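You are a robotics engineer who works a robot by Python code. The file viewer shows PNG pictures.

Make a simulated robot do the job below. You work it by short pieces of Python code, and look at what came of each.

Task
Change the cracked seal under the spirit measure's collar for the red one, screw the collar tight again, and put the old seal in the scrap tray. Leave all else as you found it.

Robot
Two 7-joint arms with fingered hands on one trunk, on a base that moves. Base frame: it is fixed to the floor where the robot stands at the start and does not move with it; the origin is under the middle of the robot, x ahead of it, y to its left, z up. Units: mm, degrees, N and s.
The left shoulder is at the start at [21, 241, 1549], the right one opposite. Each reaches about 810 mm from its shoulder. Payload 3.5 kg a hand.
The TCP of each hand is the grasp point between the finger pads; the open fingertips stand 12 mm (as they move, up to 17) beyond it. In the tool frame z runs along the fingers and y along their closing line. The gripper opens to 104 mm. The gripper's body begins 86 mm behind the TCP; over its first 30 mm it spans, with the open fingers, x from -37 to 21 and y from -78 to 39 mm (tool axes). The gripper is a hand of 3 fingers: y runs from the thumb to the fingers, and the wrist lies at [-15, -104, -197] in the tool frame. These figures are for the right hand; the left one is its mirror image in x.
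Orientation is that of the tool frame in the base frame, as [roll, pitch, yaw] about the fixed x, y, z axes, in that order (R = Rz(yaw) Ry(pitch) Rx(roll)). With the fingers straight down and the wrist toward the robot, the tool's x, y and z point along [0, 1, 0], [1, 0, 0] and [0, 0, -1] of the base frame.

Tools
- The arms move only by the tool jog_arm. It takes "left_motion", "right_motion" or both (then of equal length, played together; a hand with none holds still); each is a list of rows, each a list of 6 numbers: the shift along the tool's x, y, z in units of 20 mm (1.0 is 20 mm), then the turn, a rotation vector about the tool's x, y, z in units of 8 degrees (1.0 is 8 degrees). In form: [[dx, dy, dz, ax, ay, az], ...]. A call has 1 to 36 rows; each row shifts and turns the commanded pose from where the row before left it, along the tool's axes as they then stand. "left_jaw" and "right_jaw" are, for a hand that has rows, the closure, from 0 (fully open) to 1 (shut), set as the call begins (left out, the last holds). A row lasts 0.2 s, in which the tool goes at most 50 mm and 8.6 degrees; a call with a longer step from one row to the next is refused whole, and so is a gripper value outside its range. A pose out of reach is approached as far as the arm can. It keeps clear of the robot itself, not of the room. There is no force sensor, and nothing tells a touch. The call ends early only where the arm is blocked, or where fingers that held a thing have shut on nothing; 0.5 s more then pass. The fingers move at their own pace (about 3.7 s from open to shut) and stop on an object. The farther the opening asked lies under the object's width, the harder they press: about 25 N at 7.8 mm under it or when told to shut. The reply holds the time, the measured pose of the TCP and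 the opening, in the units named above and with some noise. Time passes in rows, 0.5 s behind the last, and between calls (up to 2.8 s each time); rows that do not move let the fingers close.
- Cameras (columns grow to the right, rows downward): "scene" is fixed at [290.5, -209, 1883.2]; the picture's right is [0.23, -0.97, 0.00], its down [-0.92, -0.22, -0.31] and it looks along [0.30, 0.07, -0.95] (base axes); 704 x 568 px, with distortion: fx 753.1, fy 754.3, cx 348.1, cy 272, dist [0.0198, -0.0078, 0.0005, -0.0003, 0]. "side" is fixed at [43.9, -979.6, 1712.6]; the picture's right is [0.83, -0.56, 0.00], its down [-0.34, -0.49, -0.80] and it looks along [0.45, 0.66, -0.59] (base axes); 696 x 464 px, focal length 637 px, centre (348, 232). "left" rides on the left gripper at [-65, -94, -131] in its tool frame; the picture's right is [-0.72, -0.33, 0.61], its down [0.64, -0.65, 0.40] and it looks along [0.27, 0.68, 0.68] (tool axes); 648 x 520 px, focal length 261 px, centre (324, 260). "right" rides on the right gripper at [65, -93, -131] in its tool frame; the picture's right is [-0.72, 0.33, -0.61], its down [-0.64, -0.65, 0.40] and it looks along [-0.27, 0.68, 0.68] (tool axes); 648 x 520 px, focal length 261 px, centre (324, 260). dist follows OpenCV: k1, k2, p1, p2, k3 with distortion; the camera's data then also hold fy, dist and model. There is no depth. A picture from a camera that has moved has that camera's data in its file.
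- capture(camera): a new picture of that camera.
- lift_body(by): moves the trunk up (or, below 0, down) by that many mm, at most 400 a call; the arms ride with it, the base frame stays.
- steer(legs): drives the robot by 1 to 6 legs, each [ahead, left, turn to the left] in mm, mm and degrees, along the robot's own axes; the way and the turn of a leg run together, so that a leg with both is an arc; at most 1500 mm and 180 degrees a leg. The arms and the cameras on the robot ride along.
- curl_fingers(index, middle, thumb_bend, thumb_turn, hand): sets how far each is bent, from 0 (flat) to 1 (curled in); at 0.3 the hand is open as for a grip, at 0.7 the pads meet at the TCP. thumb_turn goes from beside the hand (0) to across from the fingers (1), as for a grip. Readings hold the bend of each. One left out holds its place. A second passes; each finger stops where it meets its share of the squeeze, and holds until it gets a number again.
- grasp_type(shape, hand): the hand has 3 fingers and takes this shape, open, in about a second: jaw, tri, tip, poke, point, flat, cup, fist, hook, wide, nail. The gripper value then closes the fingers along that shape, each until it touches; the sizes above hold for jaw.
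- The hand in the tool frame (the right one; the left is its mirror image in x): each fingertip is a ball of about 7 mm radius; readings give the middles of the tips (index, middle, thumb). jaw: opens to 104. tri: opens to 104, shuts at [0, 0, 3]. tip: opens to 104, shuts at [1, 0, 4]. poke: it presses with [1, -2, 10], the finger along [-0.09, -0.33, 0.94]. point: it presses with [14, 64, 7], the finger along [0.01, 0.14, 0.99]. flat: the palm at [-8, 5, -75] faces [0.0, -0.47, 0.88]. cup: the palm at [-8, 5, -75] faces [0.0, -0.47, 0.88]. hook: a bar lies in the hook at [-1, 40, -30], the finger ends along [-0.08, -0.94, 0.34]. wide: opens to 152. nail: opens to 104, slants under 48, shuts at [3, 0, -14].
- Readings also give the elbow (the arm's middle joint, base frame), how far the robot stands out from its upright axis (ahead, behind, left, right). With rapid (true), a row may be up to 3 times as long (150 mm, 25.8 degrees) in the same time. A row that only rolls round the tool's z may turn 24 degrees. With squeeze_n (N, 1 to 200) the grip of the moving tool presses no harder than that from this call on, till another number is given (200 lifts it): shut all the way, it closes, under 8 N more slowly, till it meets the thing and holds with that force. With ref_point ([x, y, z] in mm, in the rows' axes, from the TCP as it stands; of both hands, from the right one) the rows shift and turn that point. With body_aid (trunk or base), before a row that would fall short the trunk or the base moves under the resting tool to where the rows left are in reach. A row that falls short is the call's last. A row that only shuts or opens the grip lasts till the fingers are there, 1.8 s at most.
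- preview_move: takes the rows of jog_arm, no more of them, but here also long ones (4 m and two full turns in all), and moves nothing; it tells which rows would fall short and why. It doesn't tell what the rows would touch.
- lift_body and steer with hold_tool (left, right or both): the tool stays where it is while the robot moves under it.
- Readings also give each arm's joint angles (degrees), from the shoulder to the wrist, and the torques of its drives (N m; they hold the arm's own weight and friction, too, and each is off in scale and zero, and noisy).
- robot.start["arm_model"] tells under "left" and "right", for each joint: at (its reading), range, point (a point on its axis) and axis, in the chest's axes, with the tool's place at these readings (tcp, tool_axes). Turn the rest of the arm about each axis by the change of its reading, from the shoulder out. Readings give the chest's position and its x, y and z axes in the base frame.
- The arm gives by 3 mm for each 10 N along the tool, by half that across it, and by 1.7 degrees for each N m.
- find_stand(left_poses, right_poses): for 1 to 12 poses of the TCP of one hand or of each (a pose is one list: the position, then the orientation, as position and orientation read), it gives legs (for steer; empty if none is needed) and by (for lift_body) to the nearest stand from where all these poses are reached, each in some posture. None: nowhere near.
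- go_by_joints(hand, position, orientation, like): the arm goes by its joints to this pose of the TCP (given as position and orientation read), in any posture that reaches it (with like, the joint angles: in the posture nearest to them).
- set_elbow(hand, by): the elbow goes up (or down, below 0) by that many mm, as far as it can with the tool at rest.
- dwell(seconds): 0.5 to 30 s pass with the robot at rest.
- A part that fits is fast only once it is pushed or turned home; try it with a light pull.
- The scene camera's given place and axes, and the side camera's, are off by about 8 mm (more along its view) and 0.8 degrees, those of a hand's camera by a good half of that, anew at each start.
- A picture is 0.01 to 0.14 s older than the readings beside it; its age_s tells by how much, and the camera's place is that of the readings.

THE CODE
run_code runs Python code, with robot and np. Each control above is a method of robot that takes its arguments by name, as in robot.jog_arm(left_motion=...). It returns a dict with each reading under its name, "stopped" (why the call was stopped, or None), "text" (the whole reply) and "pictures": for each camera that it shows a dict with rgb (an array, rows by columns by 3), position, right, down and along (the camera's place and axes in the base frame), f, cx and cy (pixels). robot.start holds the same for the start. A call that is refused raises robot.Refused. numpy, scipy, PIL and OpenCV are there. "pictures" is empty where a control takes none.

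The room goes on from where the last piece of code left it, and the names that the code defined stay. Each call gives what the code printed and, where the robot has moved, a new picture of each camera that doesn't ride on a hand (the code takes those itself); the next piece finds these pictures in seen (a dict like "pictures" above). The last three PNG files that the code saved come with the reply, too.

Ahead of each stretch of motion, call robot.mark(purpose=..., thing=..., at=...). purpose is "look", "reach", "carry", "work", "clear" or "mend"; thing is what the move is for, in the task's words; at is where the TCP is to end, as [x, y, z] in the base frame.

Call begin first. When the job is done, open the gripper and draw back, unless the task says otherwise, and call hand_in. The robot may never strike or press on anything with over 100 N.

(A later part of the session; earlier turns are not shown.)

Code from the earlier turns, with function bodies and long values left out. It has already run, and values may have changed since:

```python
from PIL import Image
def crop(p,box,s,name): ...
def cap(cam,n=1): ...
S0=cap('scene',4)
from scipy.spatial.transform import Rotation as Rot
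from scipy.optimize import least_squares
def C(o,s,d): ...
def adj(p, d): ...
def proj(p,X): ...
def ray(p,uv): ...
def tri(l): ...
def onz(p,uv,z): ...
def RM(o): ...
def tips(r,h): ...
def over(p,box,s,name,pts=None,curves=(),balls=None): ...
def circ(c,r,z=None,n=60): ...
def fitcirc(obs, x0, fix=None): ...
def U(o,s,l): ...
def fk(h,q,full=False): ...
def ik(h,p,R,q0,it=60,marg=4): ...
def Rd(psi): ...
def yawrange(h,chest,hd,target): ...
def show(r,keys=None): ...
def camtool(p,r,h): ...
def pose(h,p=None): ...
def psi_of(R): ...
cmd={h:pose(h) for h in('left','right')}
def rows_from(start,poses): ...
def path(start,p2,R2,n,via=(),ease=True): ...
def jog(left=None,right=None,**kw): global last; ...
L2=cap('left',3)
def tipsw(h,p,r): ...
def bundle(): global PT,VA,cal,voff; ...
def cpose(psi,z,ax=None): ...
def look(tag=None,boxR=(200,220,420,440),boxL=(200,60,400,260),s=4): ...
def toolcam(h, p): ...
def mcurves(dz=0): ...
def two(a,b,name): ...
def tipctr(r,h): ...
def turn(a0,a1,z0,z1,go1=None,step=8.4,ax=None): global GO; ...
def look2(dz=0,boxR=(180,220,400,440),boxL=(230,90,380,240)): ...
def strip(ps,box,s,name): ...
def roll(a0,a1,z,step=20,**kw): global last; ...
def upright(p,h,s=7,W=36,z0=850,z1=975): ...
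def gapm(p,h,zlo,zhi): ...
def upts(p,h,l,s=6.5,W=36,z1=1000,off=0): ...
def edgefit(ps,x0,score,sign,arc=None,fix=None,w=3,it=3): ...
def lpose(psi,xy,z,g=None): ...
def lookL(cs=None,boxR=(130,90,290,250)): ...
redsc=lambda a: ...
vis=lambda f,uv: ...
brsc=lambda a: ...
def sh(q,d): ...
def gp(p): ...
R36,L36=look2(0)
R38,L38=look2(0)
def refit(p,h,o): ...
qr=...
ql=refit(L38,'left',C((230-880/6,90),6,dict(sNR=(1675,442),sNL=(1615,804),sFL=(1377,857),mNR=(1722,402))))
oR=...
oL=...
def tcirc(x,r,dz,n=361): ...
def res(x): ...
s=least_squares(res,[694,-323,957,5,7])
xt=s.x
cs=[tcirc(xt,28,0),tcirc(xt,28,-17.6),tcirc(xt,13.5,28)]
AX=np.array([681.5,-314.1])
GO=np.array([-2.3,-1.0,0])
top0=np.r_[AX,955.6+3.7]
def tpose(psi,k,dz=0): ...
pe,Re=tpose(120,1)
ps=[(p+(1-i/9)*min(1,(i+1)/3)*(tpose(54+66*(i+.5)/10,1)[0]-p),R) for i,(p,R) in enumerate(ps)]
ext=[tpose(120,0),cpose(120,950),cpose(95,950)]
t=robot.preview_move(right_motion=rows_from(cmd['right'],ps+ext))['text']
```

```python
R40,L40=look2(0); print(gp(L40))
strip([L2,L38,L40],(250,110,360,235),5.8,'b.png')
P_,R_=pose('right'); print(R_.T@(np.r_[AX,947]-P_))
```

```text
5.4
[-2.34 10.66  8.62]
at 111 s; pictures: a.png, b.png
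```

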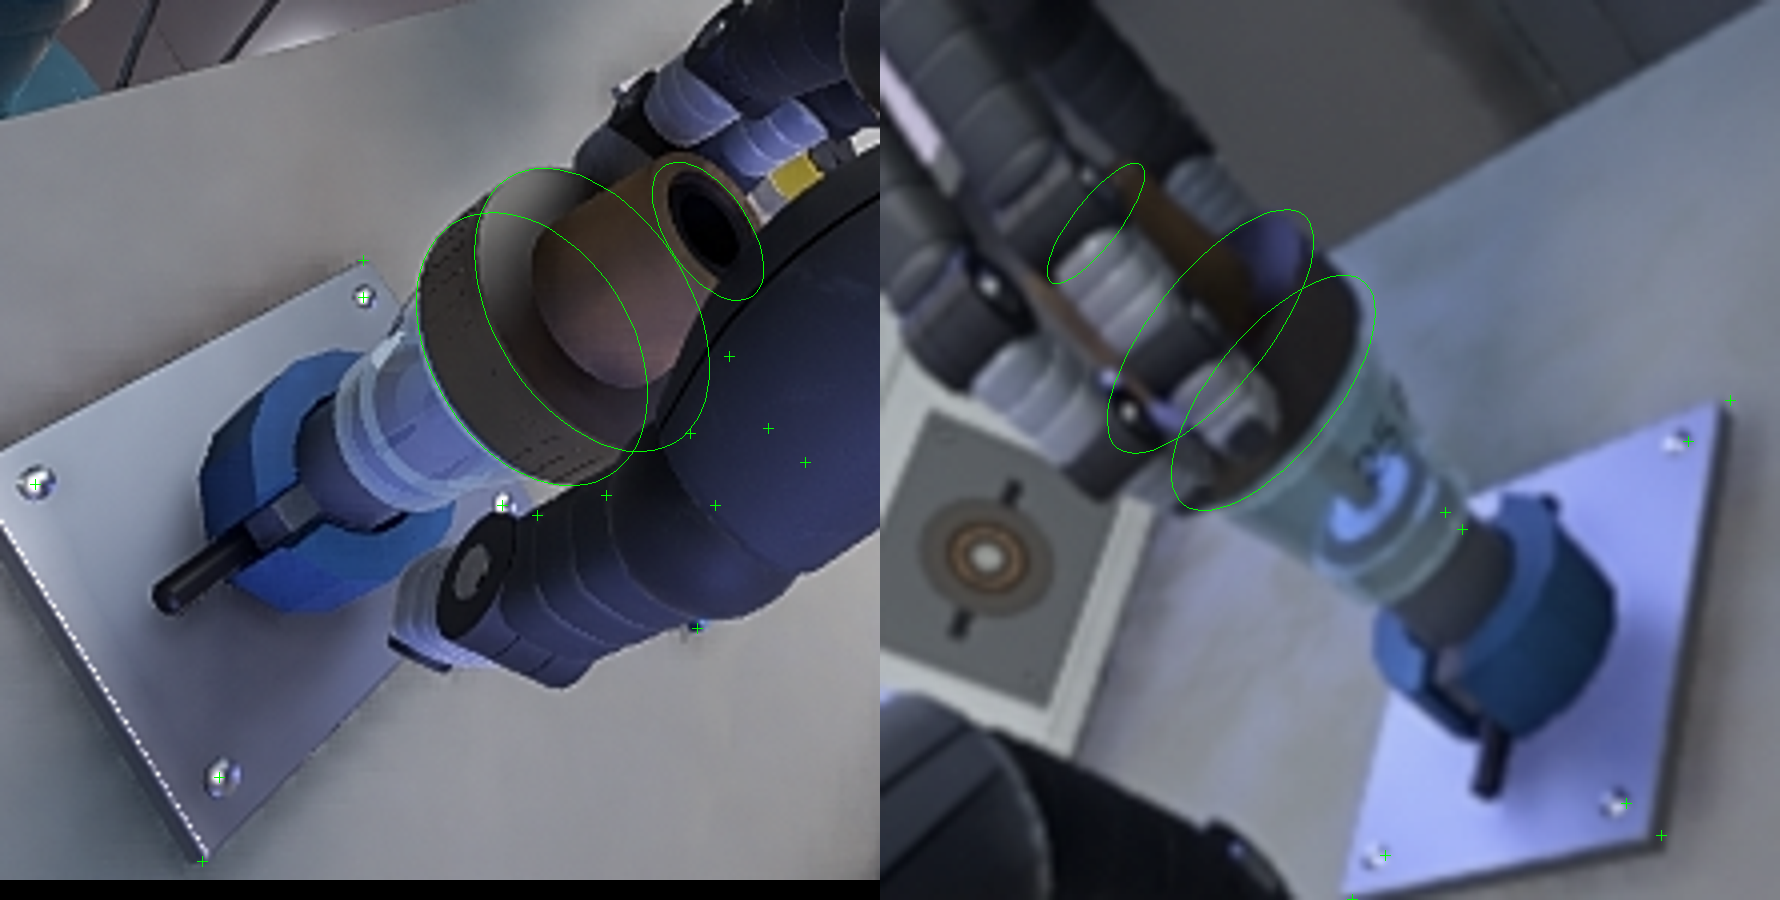

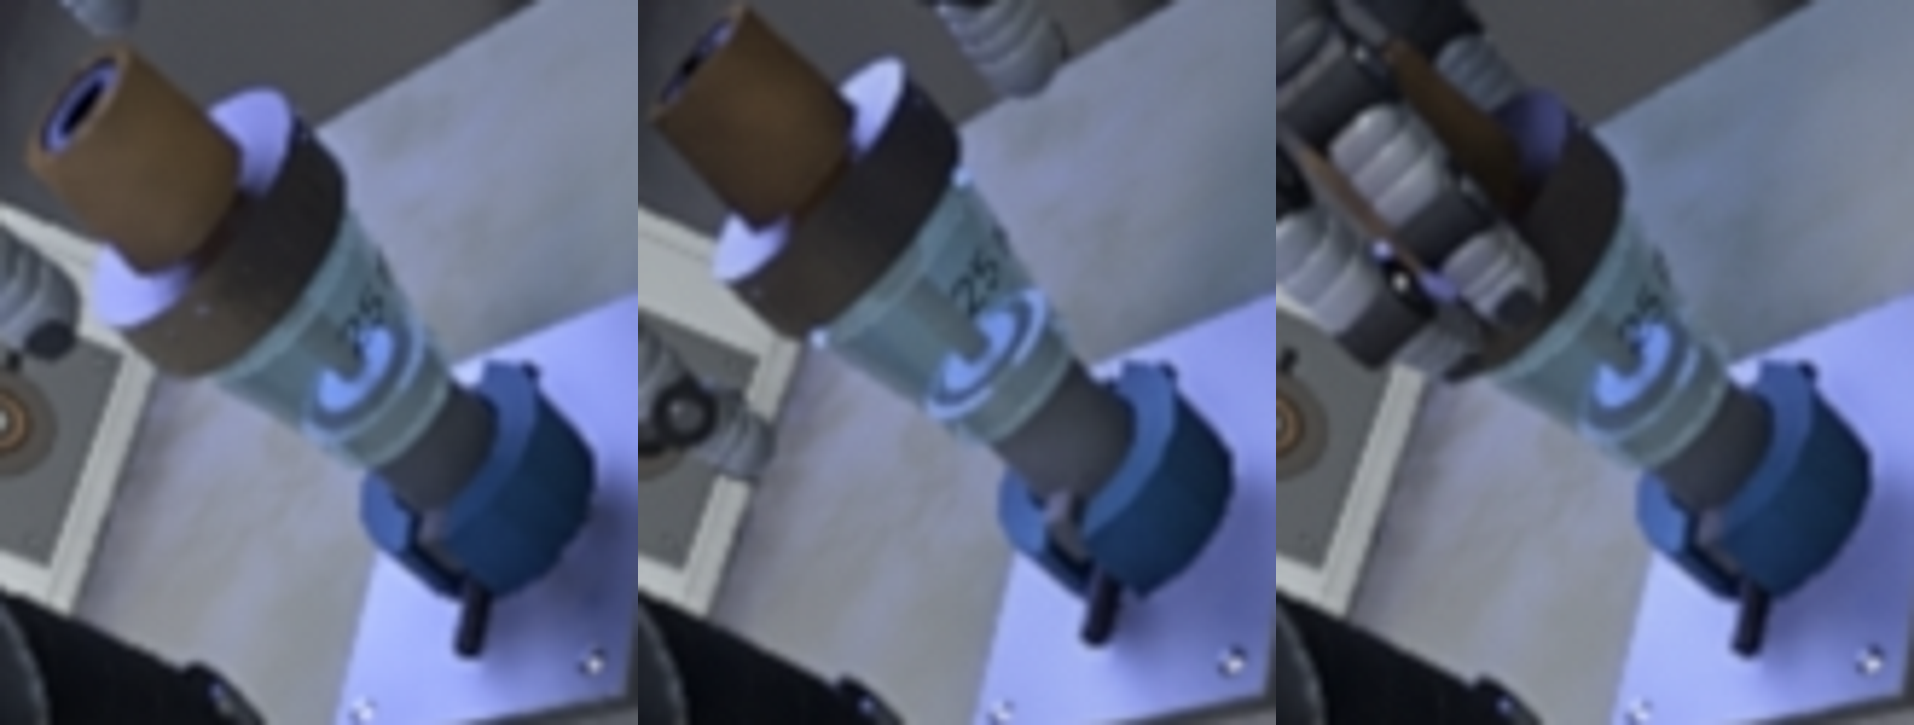

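```python
GO=np.array([-1.8,-1.0,0])
robot.mark(purpose='mend',thing="spirit measure's collar, check that it is tight after the slip",at=cpose(105,950.3)[0].tolist())
r=jog(right=path(cmd['right'],*cpose(120,950.4),3))
R41=cap('right',3); g=Rd(0)@GO
r=jog(right=[cmd['right']],right_jaw=0.6); print(tipctr(r,'right'))
R42=cap('right',3)
cs=[circ(g,28,5),circ(g,28,-12.6),circ(g,13.5,33)]
two(over(toolcam('right',R41),(200,220,400,420),4.5,None,None,cs),over(toolcam('right',R42),(200,220,400,420),4.5,None,None,cs),'a.png')
```

```text
right t 112.1 pos [ 678.36 -313.57  950.42] psi 120.04 err [-1.09  0.57  0.02] rot err [ 0.15 -0.15  0.04] gap 79.8 
  tips [[6.5, 46.3, 4.1], [-10.7, 46.6, 4.1], [0.1, -47.1, 2.5]] q [50.9, 35.3, -64.3, 74.9, -83.8, 80.0, 88.2] tau [10.78, 2.56, 5.35, 1.99, 0.64, 0.17, -0.04] chest [277.5, -140.3, 1368.9]
right t 113.6 pos [ 678.57 -313.55  950.21] psi 120.02 err [-0.87  0.59 -0.19] rot err [ 0.25 -0.1   0.02] gap 44.3 
  tips [[5.9, 28.8, 3.7], [-10.9, 30.6, 4.0], [-0.2, -34.0, 2.9]] q [50.8, 35.3, -64.2, 74.8, -83.7, 80.0, 88.1] tau [11.44, 2.22, 5.25, 2.36, 0.64, 0.12, 0.0] chest [277.6, -140.3, 1368.8]
(array([-5.87, -1.75]), np.float64(32.74168116702405))
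at 114 s; pictures: scene, side, a.png
```

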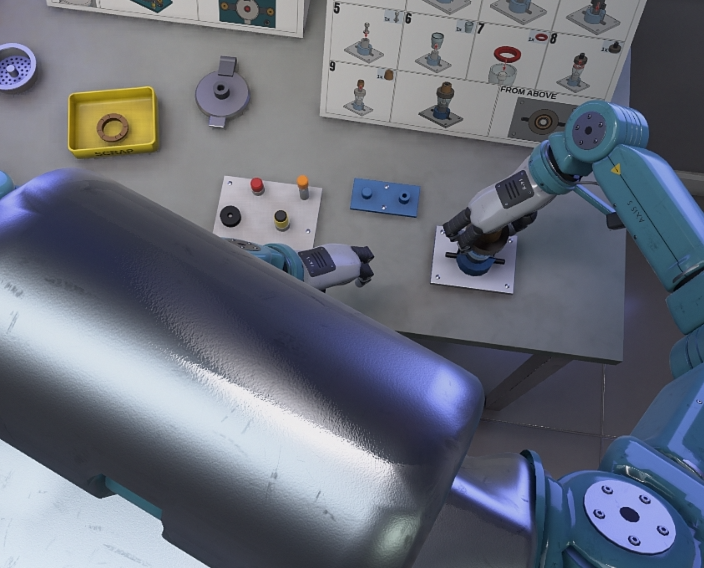

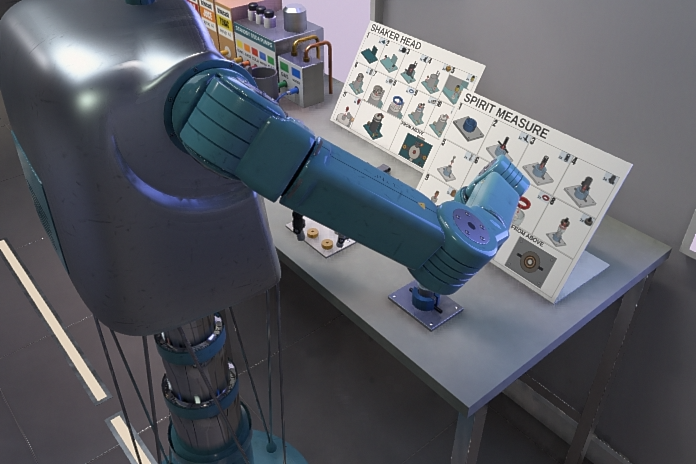

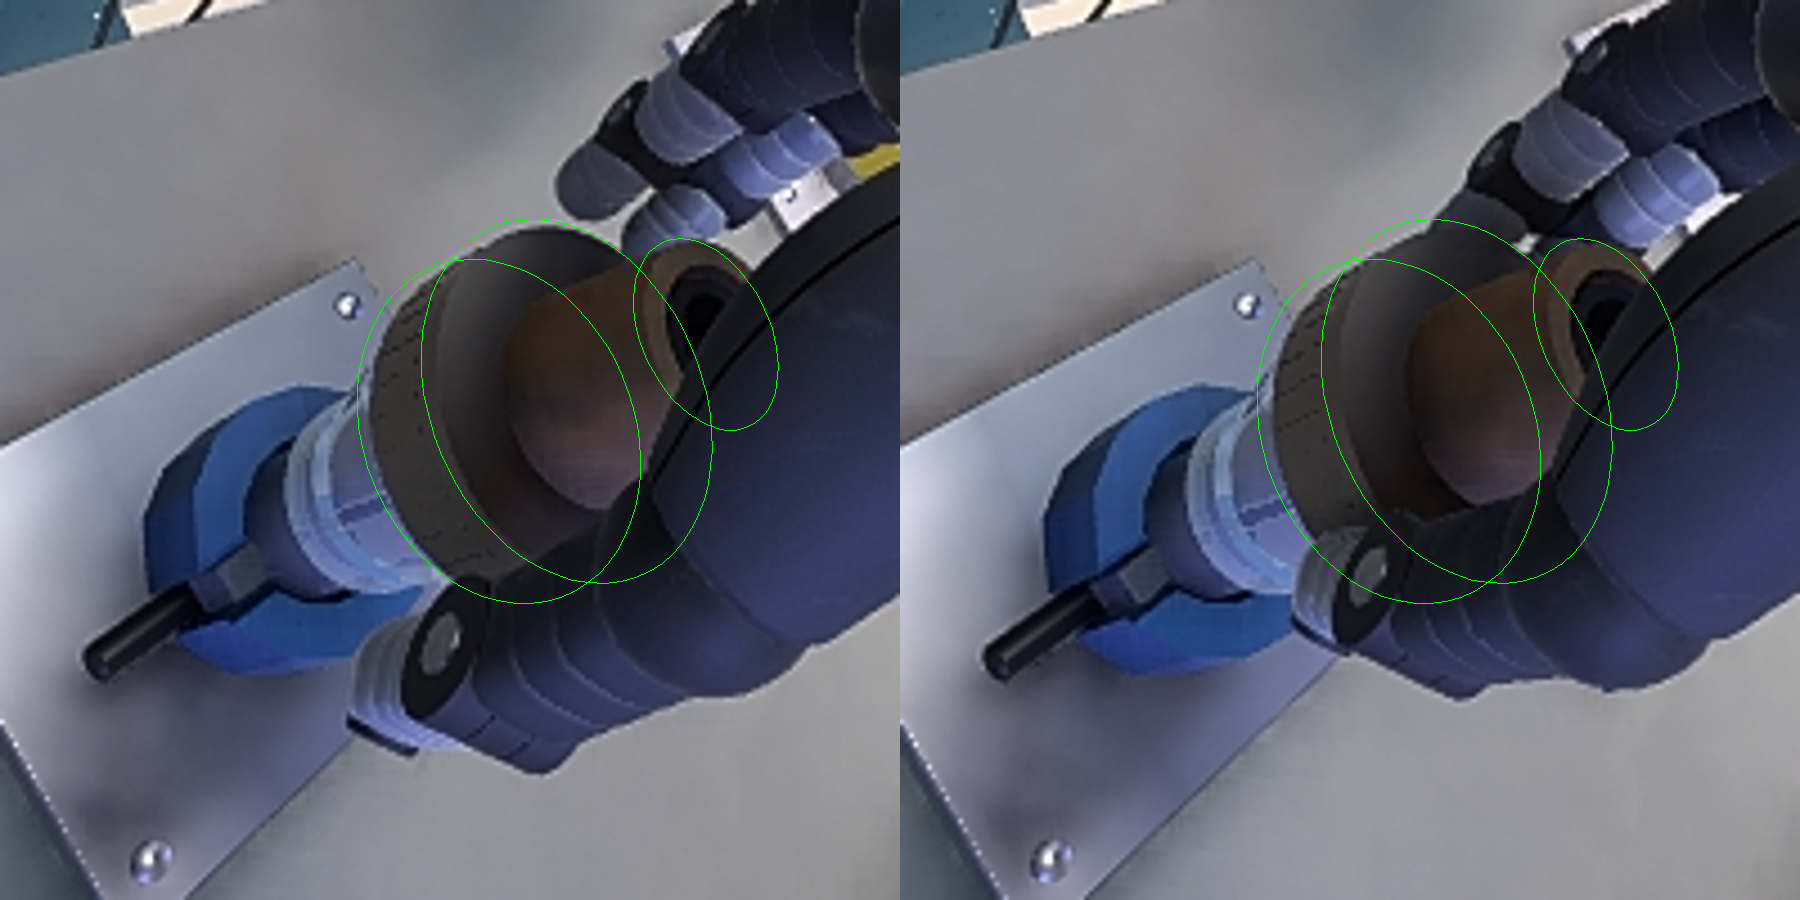

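```python
cur=120; sh2=[R42]
for e in(112,107,102):
    r=jog(right=turn(cur,e,950.3,950.2,[-4.2,-1.3,0],step=4)); cur=e; sh2.append(cap('right',3)); ft=r['right_fingertips']
    if r['stopped'] or r['right_joint torques'][6]>0.29 or ft[2][0]<-3.8 or ft[0][1]<26.3: break
R43,L43=look2(0); print(gp(L43))
strip(sh2[-3:],(260,250,360,380),6.5,'b.png')
```

```text
right t 114.6 pos [ 676.12 -316.31  950.13] psi 112.50 err [-1.   -1.84 -0.07] rot err [ 0.23 -0.18  0.49] gap 45.7 
  tips [[7.0, 29.0, 4.0], [-10.9, 30.6, 4.0], [-2.3, -33.7, 2.8]] q [48.7, 38.1, -63.0, 78.9, -84.2, 75.2, 94.9] tau [10.69, 3.87, 5.42, 1.68, 0.46, 0.15, 0.08] chest [277.7, -140.1, 1368.9]
right t 115.3 pos [ 676.06 -315.67  951.3 ] psi 107.83 err [-1.04 -1.59  1.1 ] rot err [ 0.09 -0.04  0.83] gap 45.6 
  tips [[5.5, 27.8, 3.6], [-10.9, 30.6, 4.0], [-2.3, -33.7, 2.8]] q [47.6, 39.5, -62.6, 81.4, -85.1, 72.2, 99.7] tau [10.41, 3.94, 5.76, 2.11, 0.45, -0.31, 0.29] chest [277.4, -140.1, 1368.9]
right t 116.0 pos [ 676.44 -313.79  950.32] psi 102.71 err [-0.68 -0.09  0.12] rot err [0.17 0.01 0.71] gap 45.4 
  tips [[7.7, 26.6, 3.9], [-10.9, 30.6, 4.0], [-0.3, -34.6, 2.9]] q [46.4, 40.8, -62.0, 83.6, -86.0, 69.1, 104.5] tau [10.79, 3.6, 6.19, 2.23, 0.31, -0.79, 0.07] chest [277.2, -140.4, 1368.9]
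5.6
at 116 s; pictures: scene, side, a.png, b.png
```

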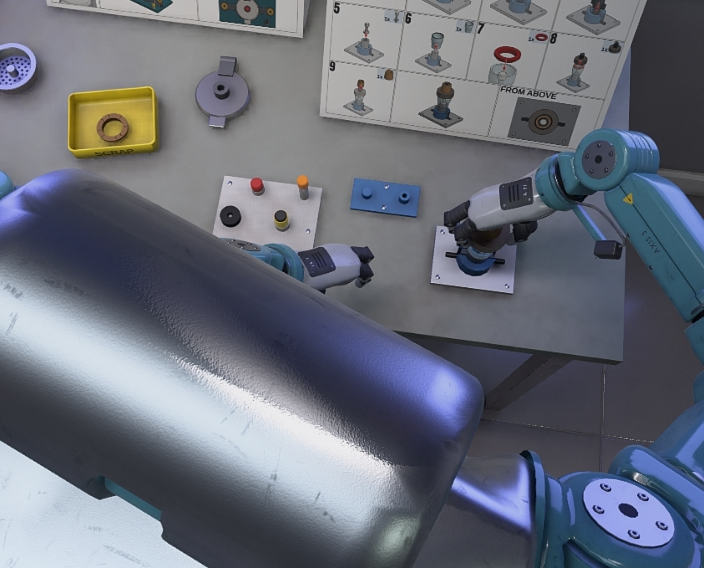

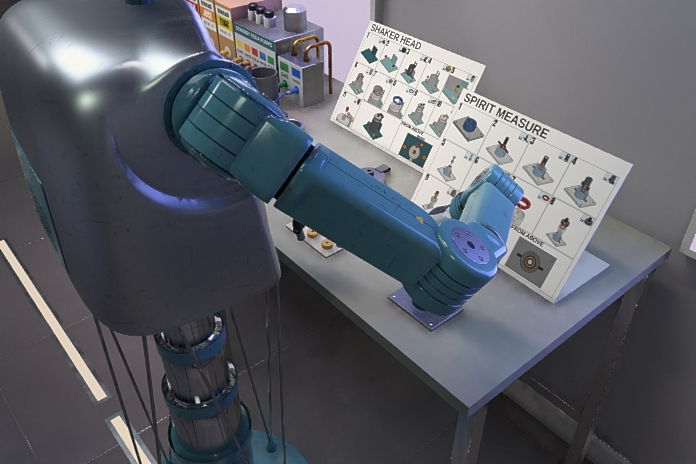

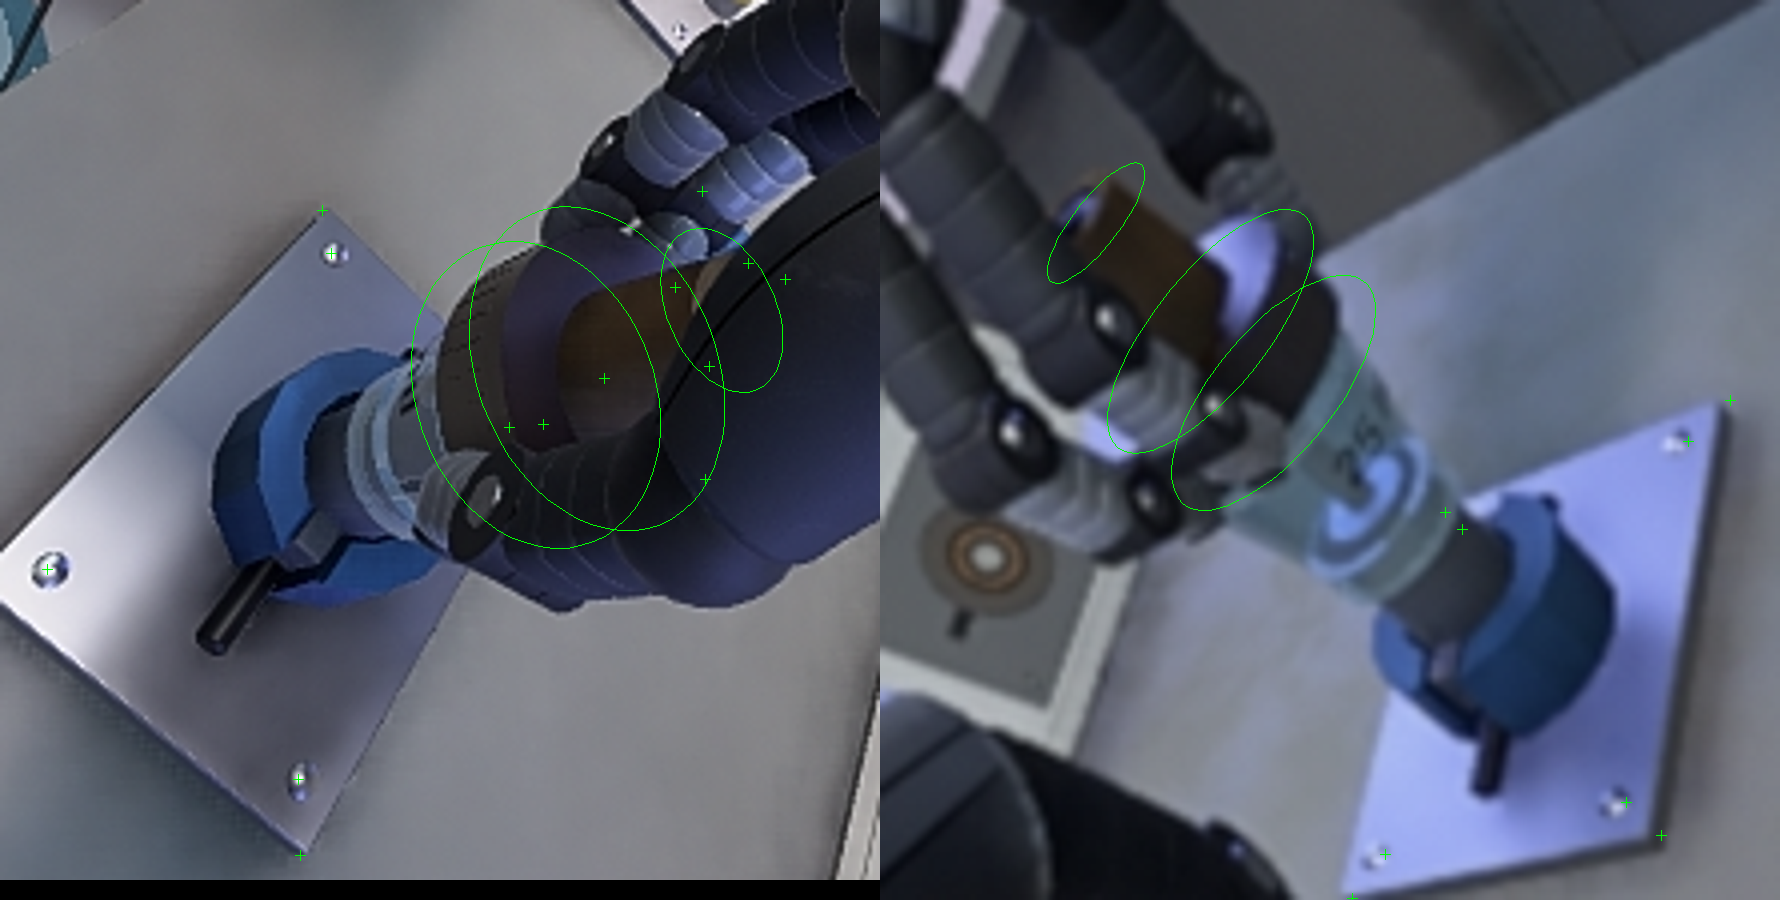

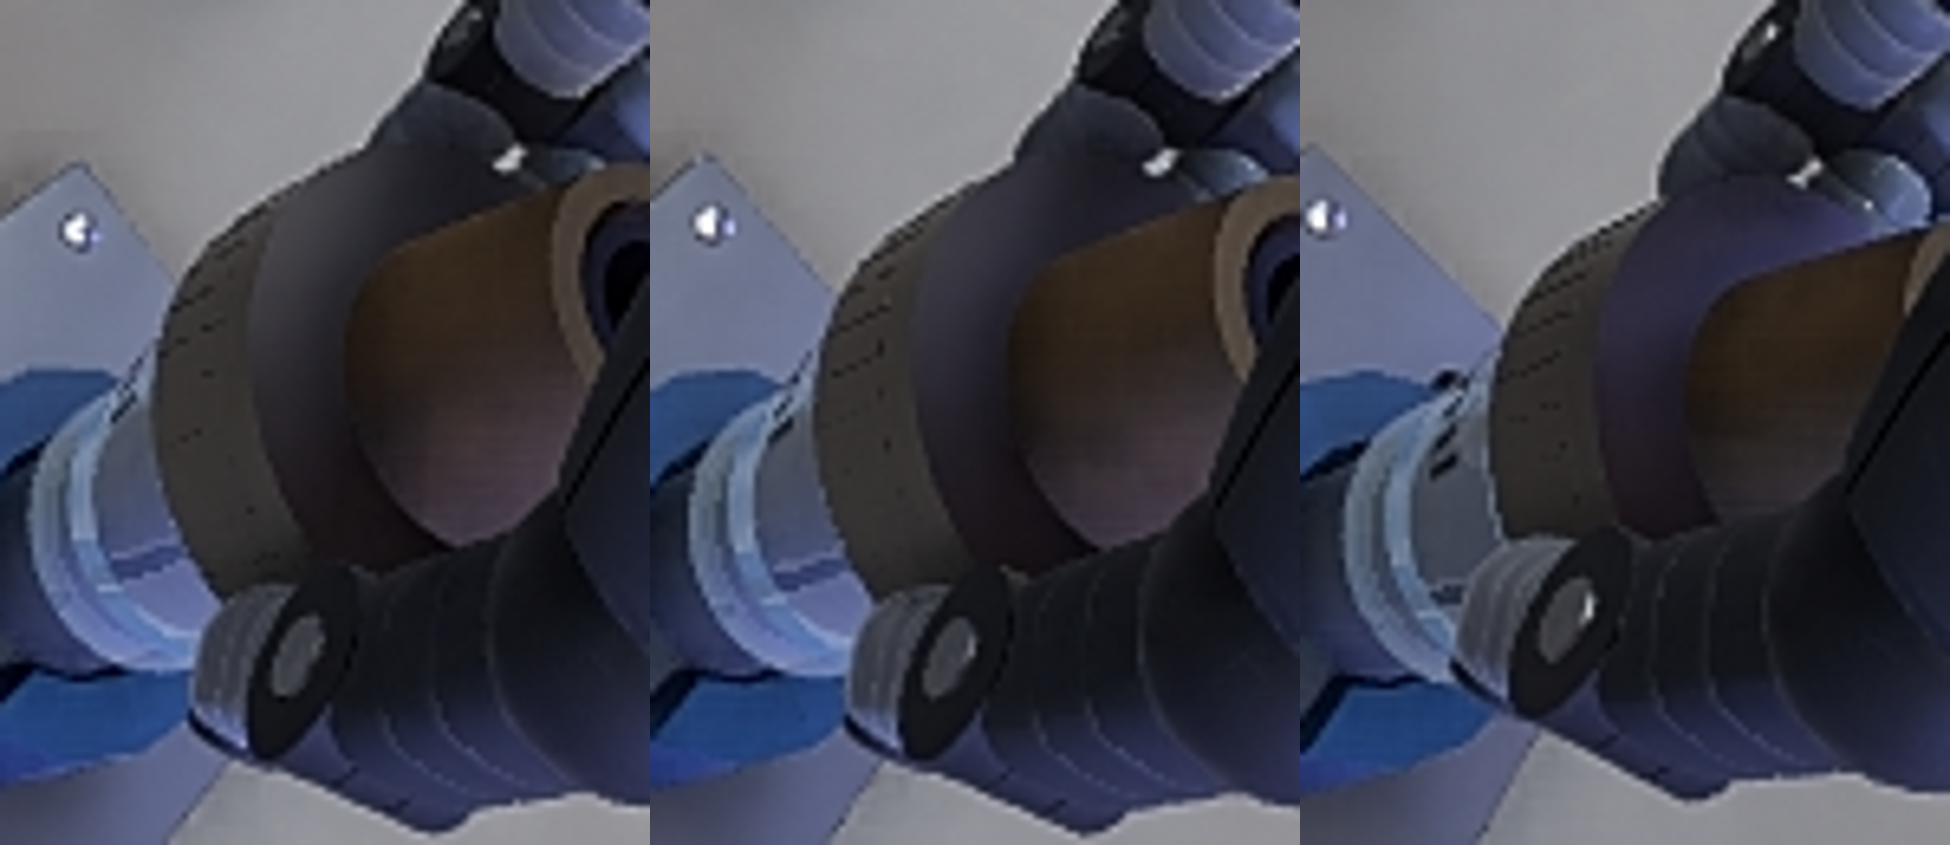

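```python
robot.mark(purpose='clear',thing="spirit measure's collar",at=[640,-450,1050])
r=jog(right=[cmd['right']],right_jaw=0.2)
R44,L44=look2(0); print(gp(L44))
strip([L2,L44],(250,110,360,235),7,'b.png')
```

```text
right t 117.5 pos [ 675.96 -312.86  950.46] psi 102.28 err [-1.16  0.84  0.26] rot err [ 0.2  -0.01  0.28] gap 84.1 
  tips [[5.6, 48.0, 4.3], [-10.5, 48.3, 3.8], [-0.3, -50.9, 3.4]] q [46.3, 41.0, -61.9, 83.8, -86.2, 68.6, 105.1] tau [10.41, 3.0, 5.29, 2.49, 0.55, -0.06, 0.0] chest [277.6, -140.3, 1368.9]
5.3
at 118 s; pictures: scene, side, a.png, b.png
```

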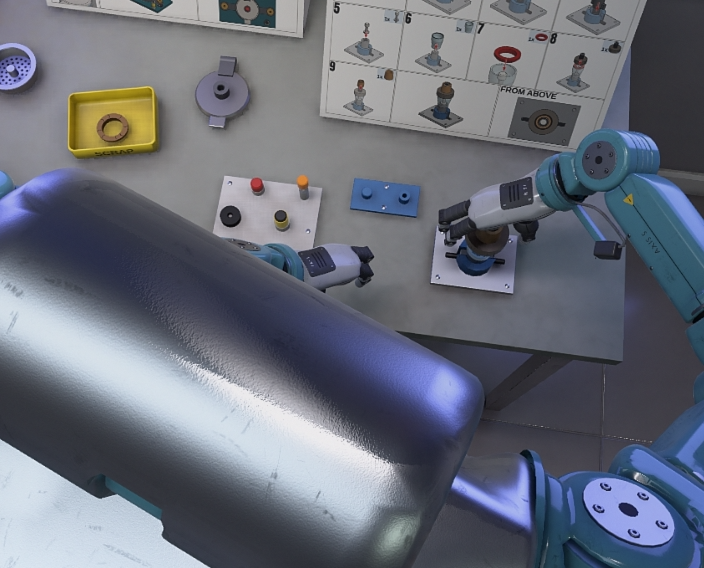

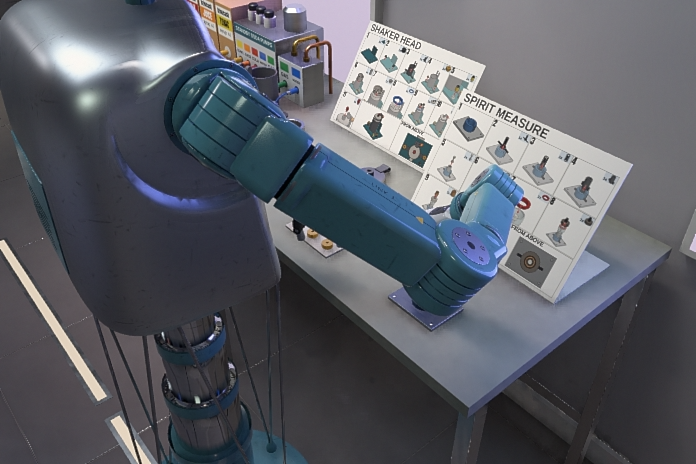

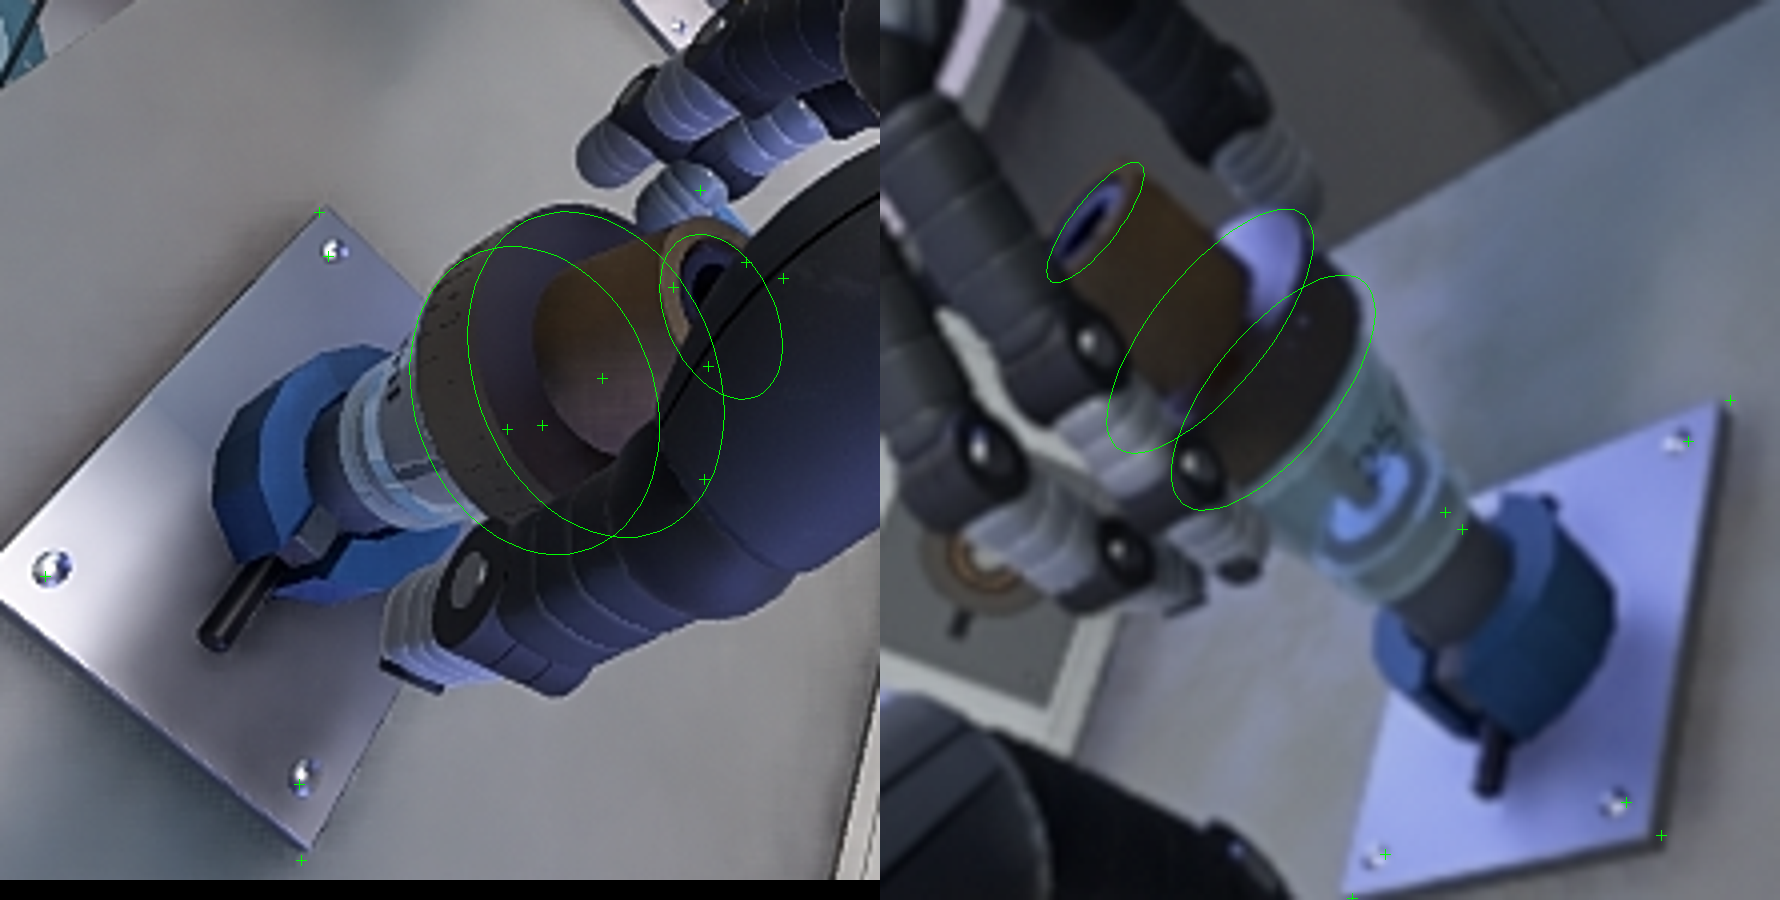

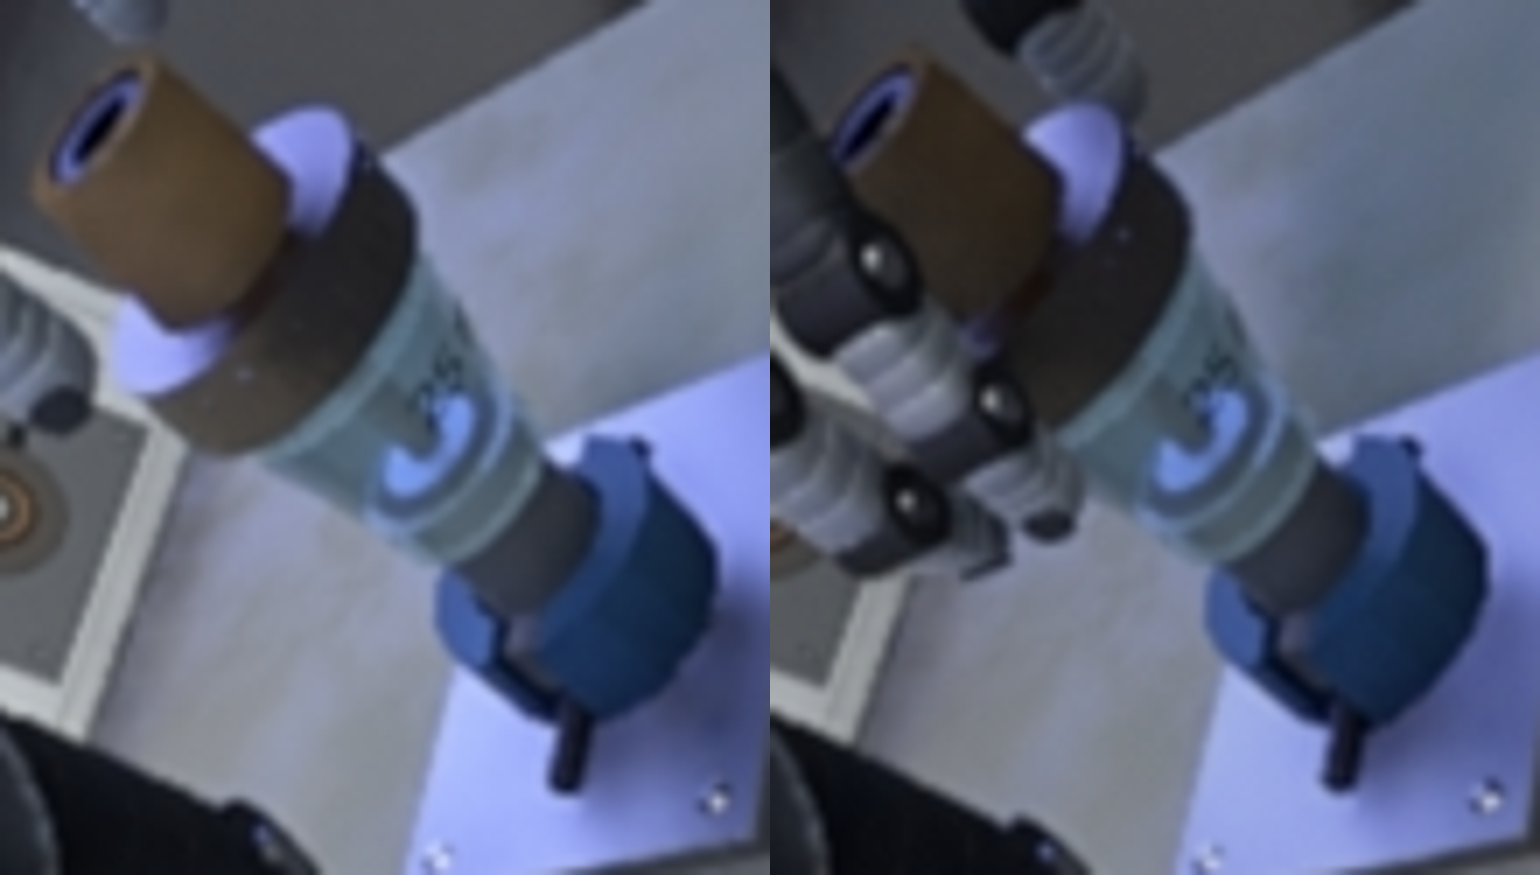

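```python
p0=cmd['right'][0]
ps=path(cmd['right'],np.array([640,-450,1060.]),Rd(102),8,via=[p0+[0,0,90],p0+[0,0,115]])
print(np.array([p for p,_ in ps]))
t=robot.preview_move(right_motion=rows_from(cmd['right'],ps))['text']; print(t)
if t.startswith('every'):
    robot.mark(purpose='clear',thing='spirit measure',at=[640,-450,1060])
    r=jog(right=ps,right_jaw=0.0)
L45=cap('left',4); S45=cap('scene',4); print(gp(L45),gp(L2))
strip([L2,L45],(250,110,360,235),7,'b.png')
Image.fromarray(np.vstack([S0['rgb'][:300,:560],S45['rgb'][:300,:560]])).resize((1400,1500),Image.BICUBIC).save('a.png')
```

```text
[[ 677.12 -313.72  962.76]
 [ 676.95 -314.32  989.65]
 [ 675.28 -320.46 1024.8 ]
 [ 668.89 -343.94 1049.91]
 [ 659.78 -377.39 1058.56]
 [ 650.37 -411.93 1060.61]
 [ 643.3  -437.89 1060.39]
 [ 640.   -450.   1060.  ]]
every row is in reach
right fingertips at the last pose, as now bent (base frame): [[624.0, -406.0, 1056.0], [640.0, -402.0, 1056.0], [650.0, -500.0, 1057.0]]
right t 119.5 pos [ 641.68 -449.98 1060.12] psi 102.34 err [1.68 0.02 0.12] rot err [ 0.17 -0.15  0.34] gap 94.5 
  tips [[6.2, 59.0, 2.7], [-11.5, 59.0, 3.7], [-0.2, -59.7, 1.3]] q [47.2, 65.7, -52.6, 96.7, -70.6, 79.8, 99.2] tau [8.76, 6.1, 5.86, 1.11, 0.51, 0.07, 0.06] chest [277.6, -140.4, 1368.9]
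5.3 5.3
at 120 s; pictures: scene, side, b.png, a.png
```

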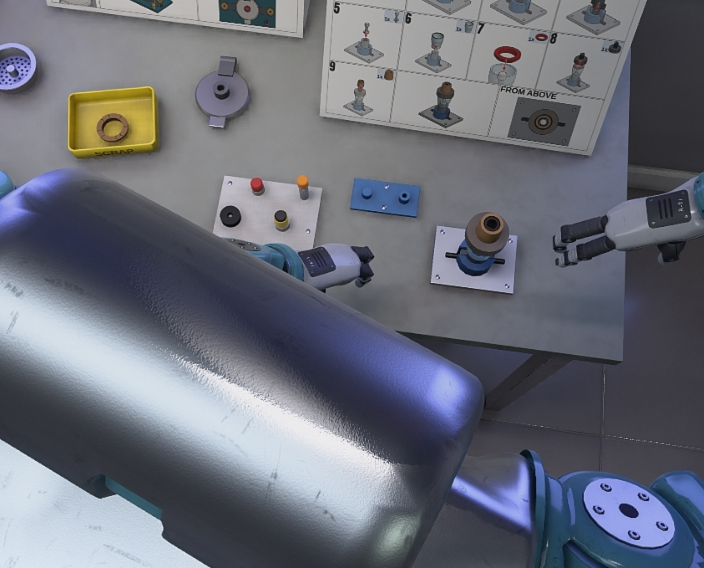

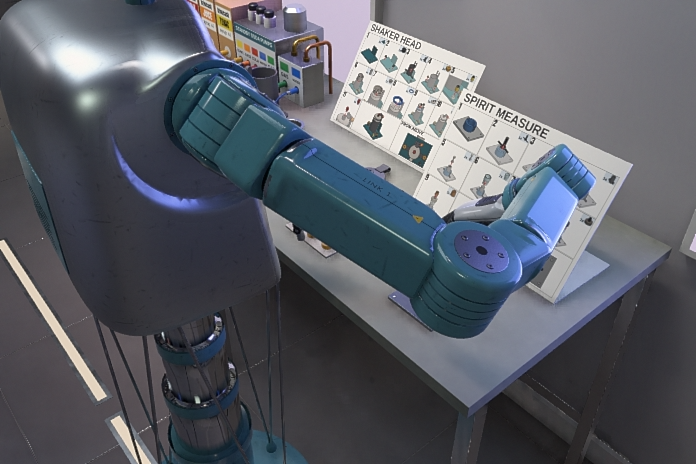

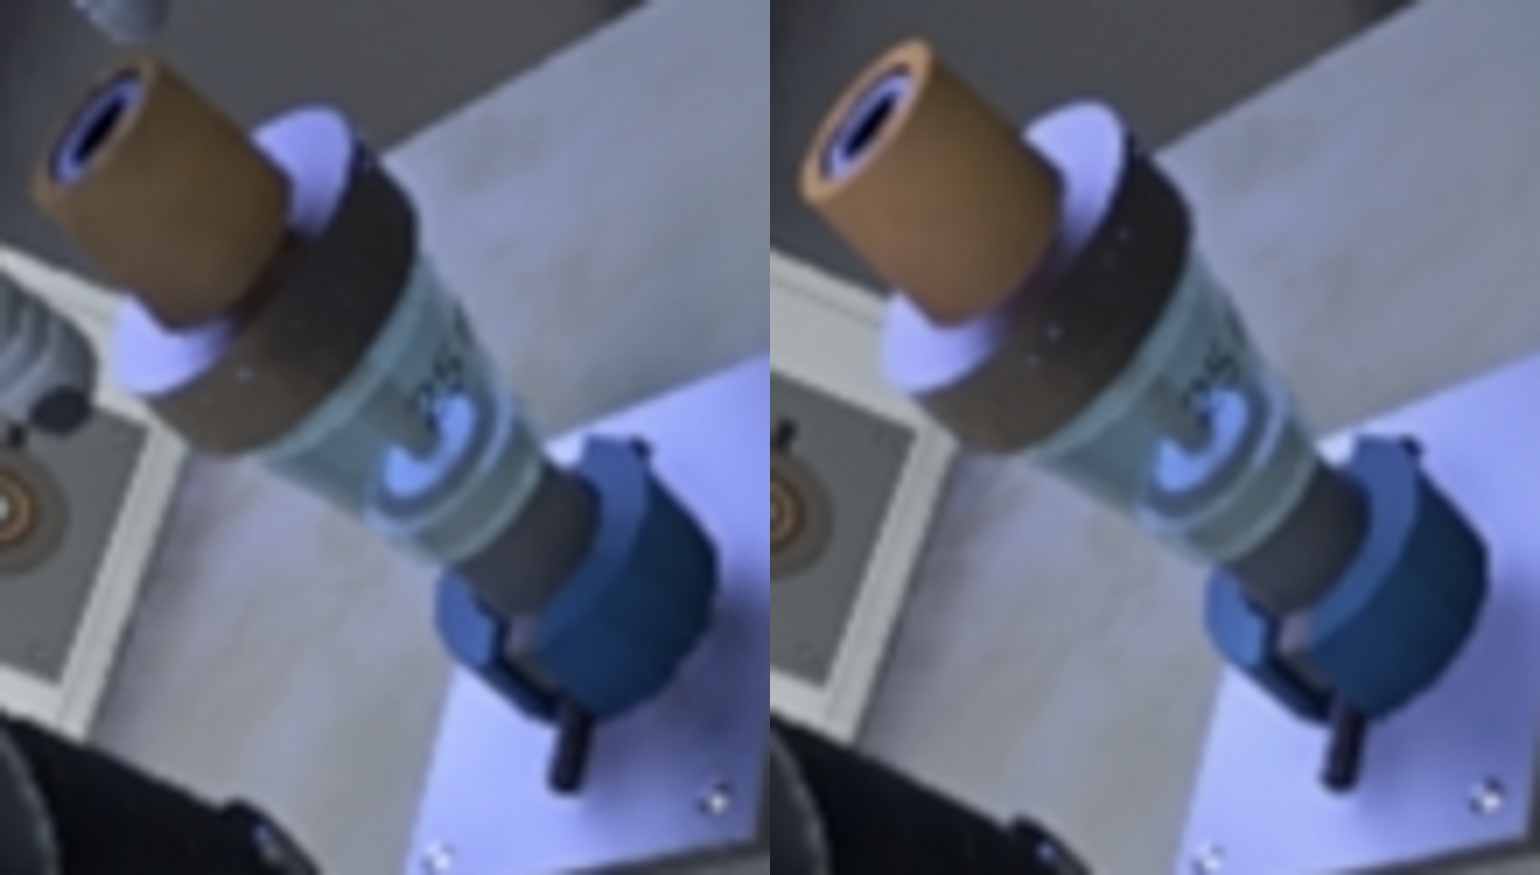

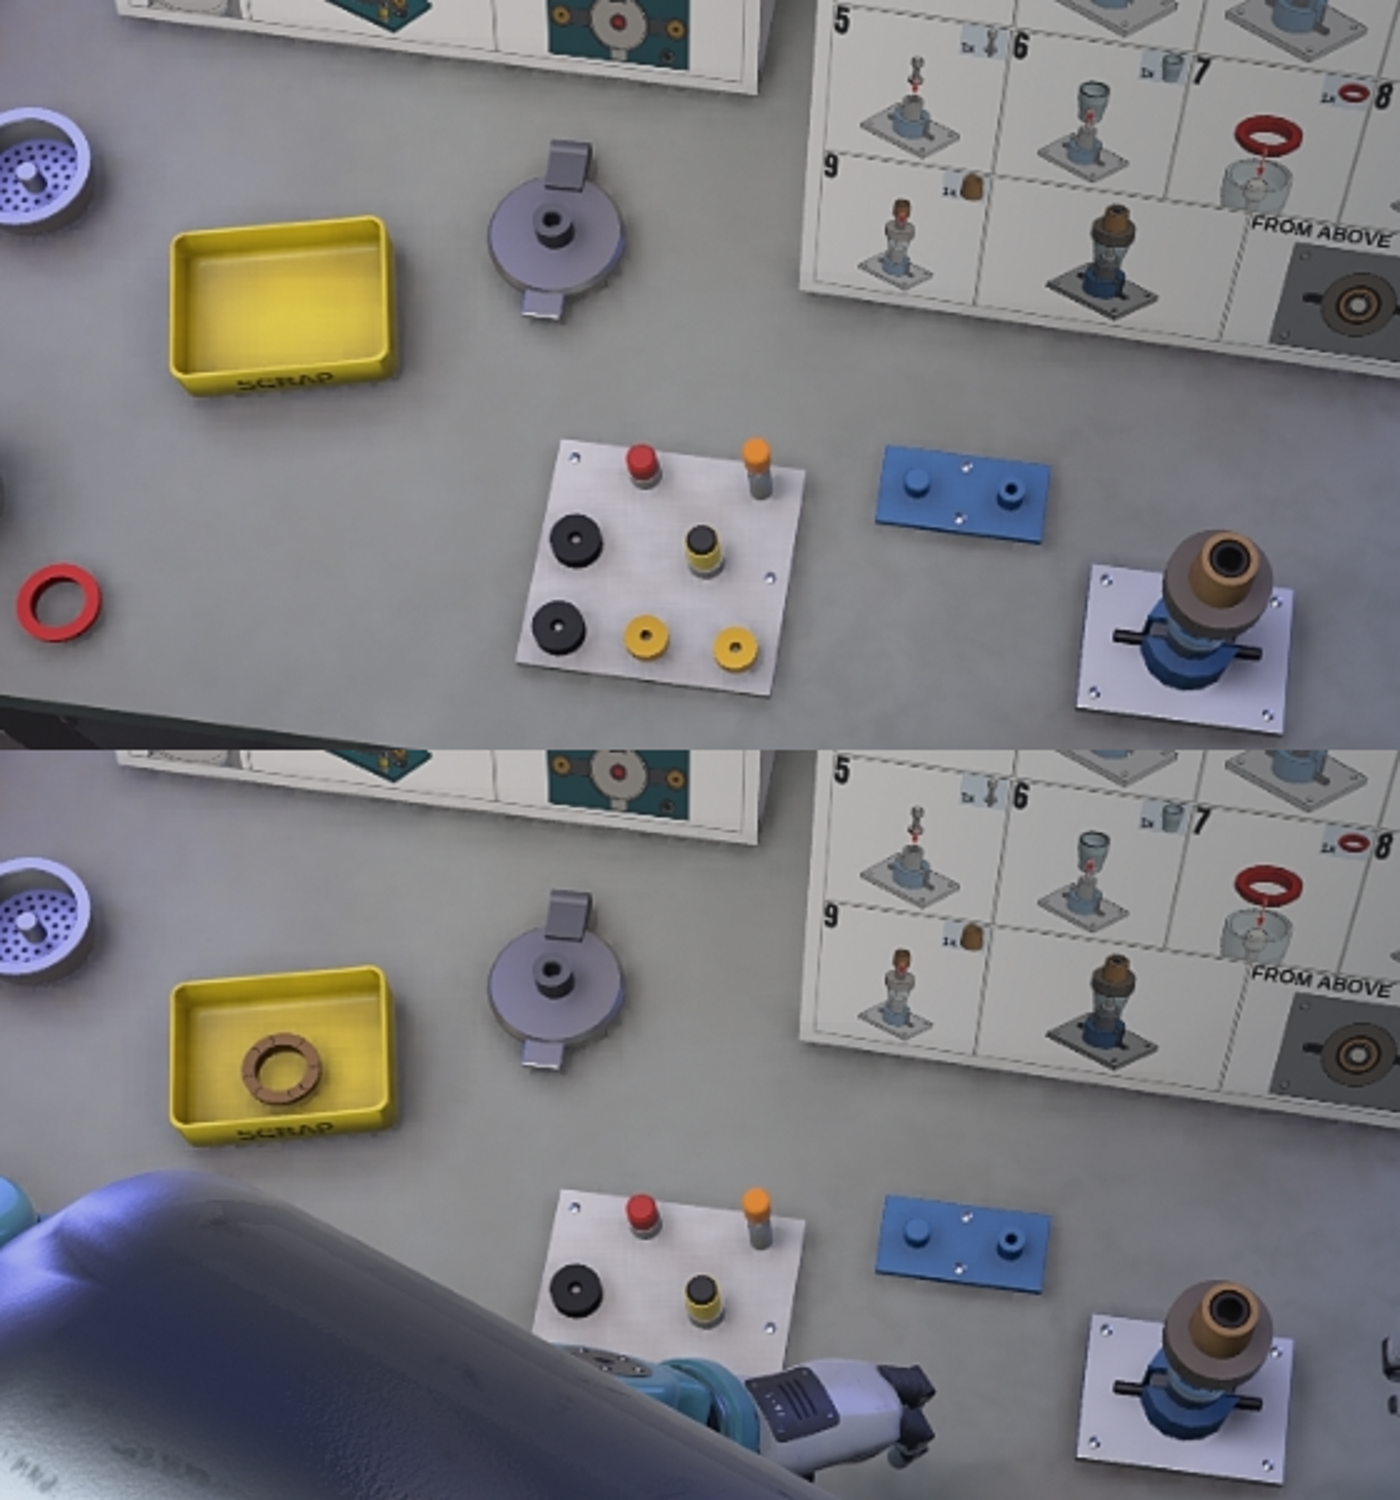

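Request:
hand_in()

```text
Handed in.
```

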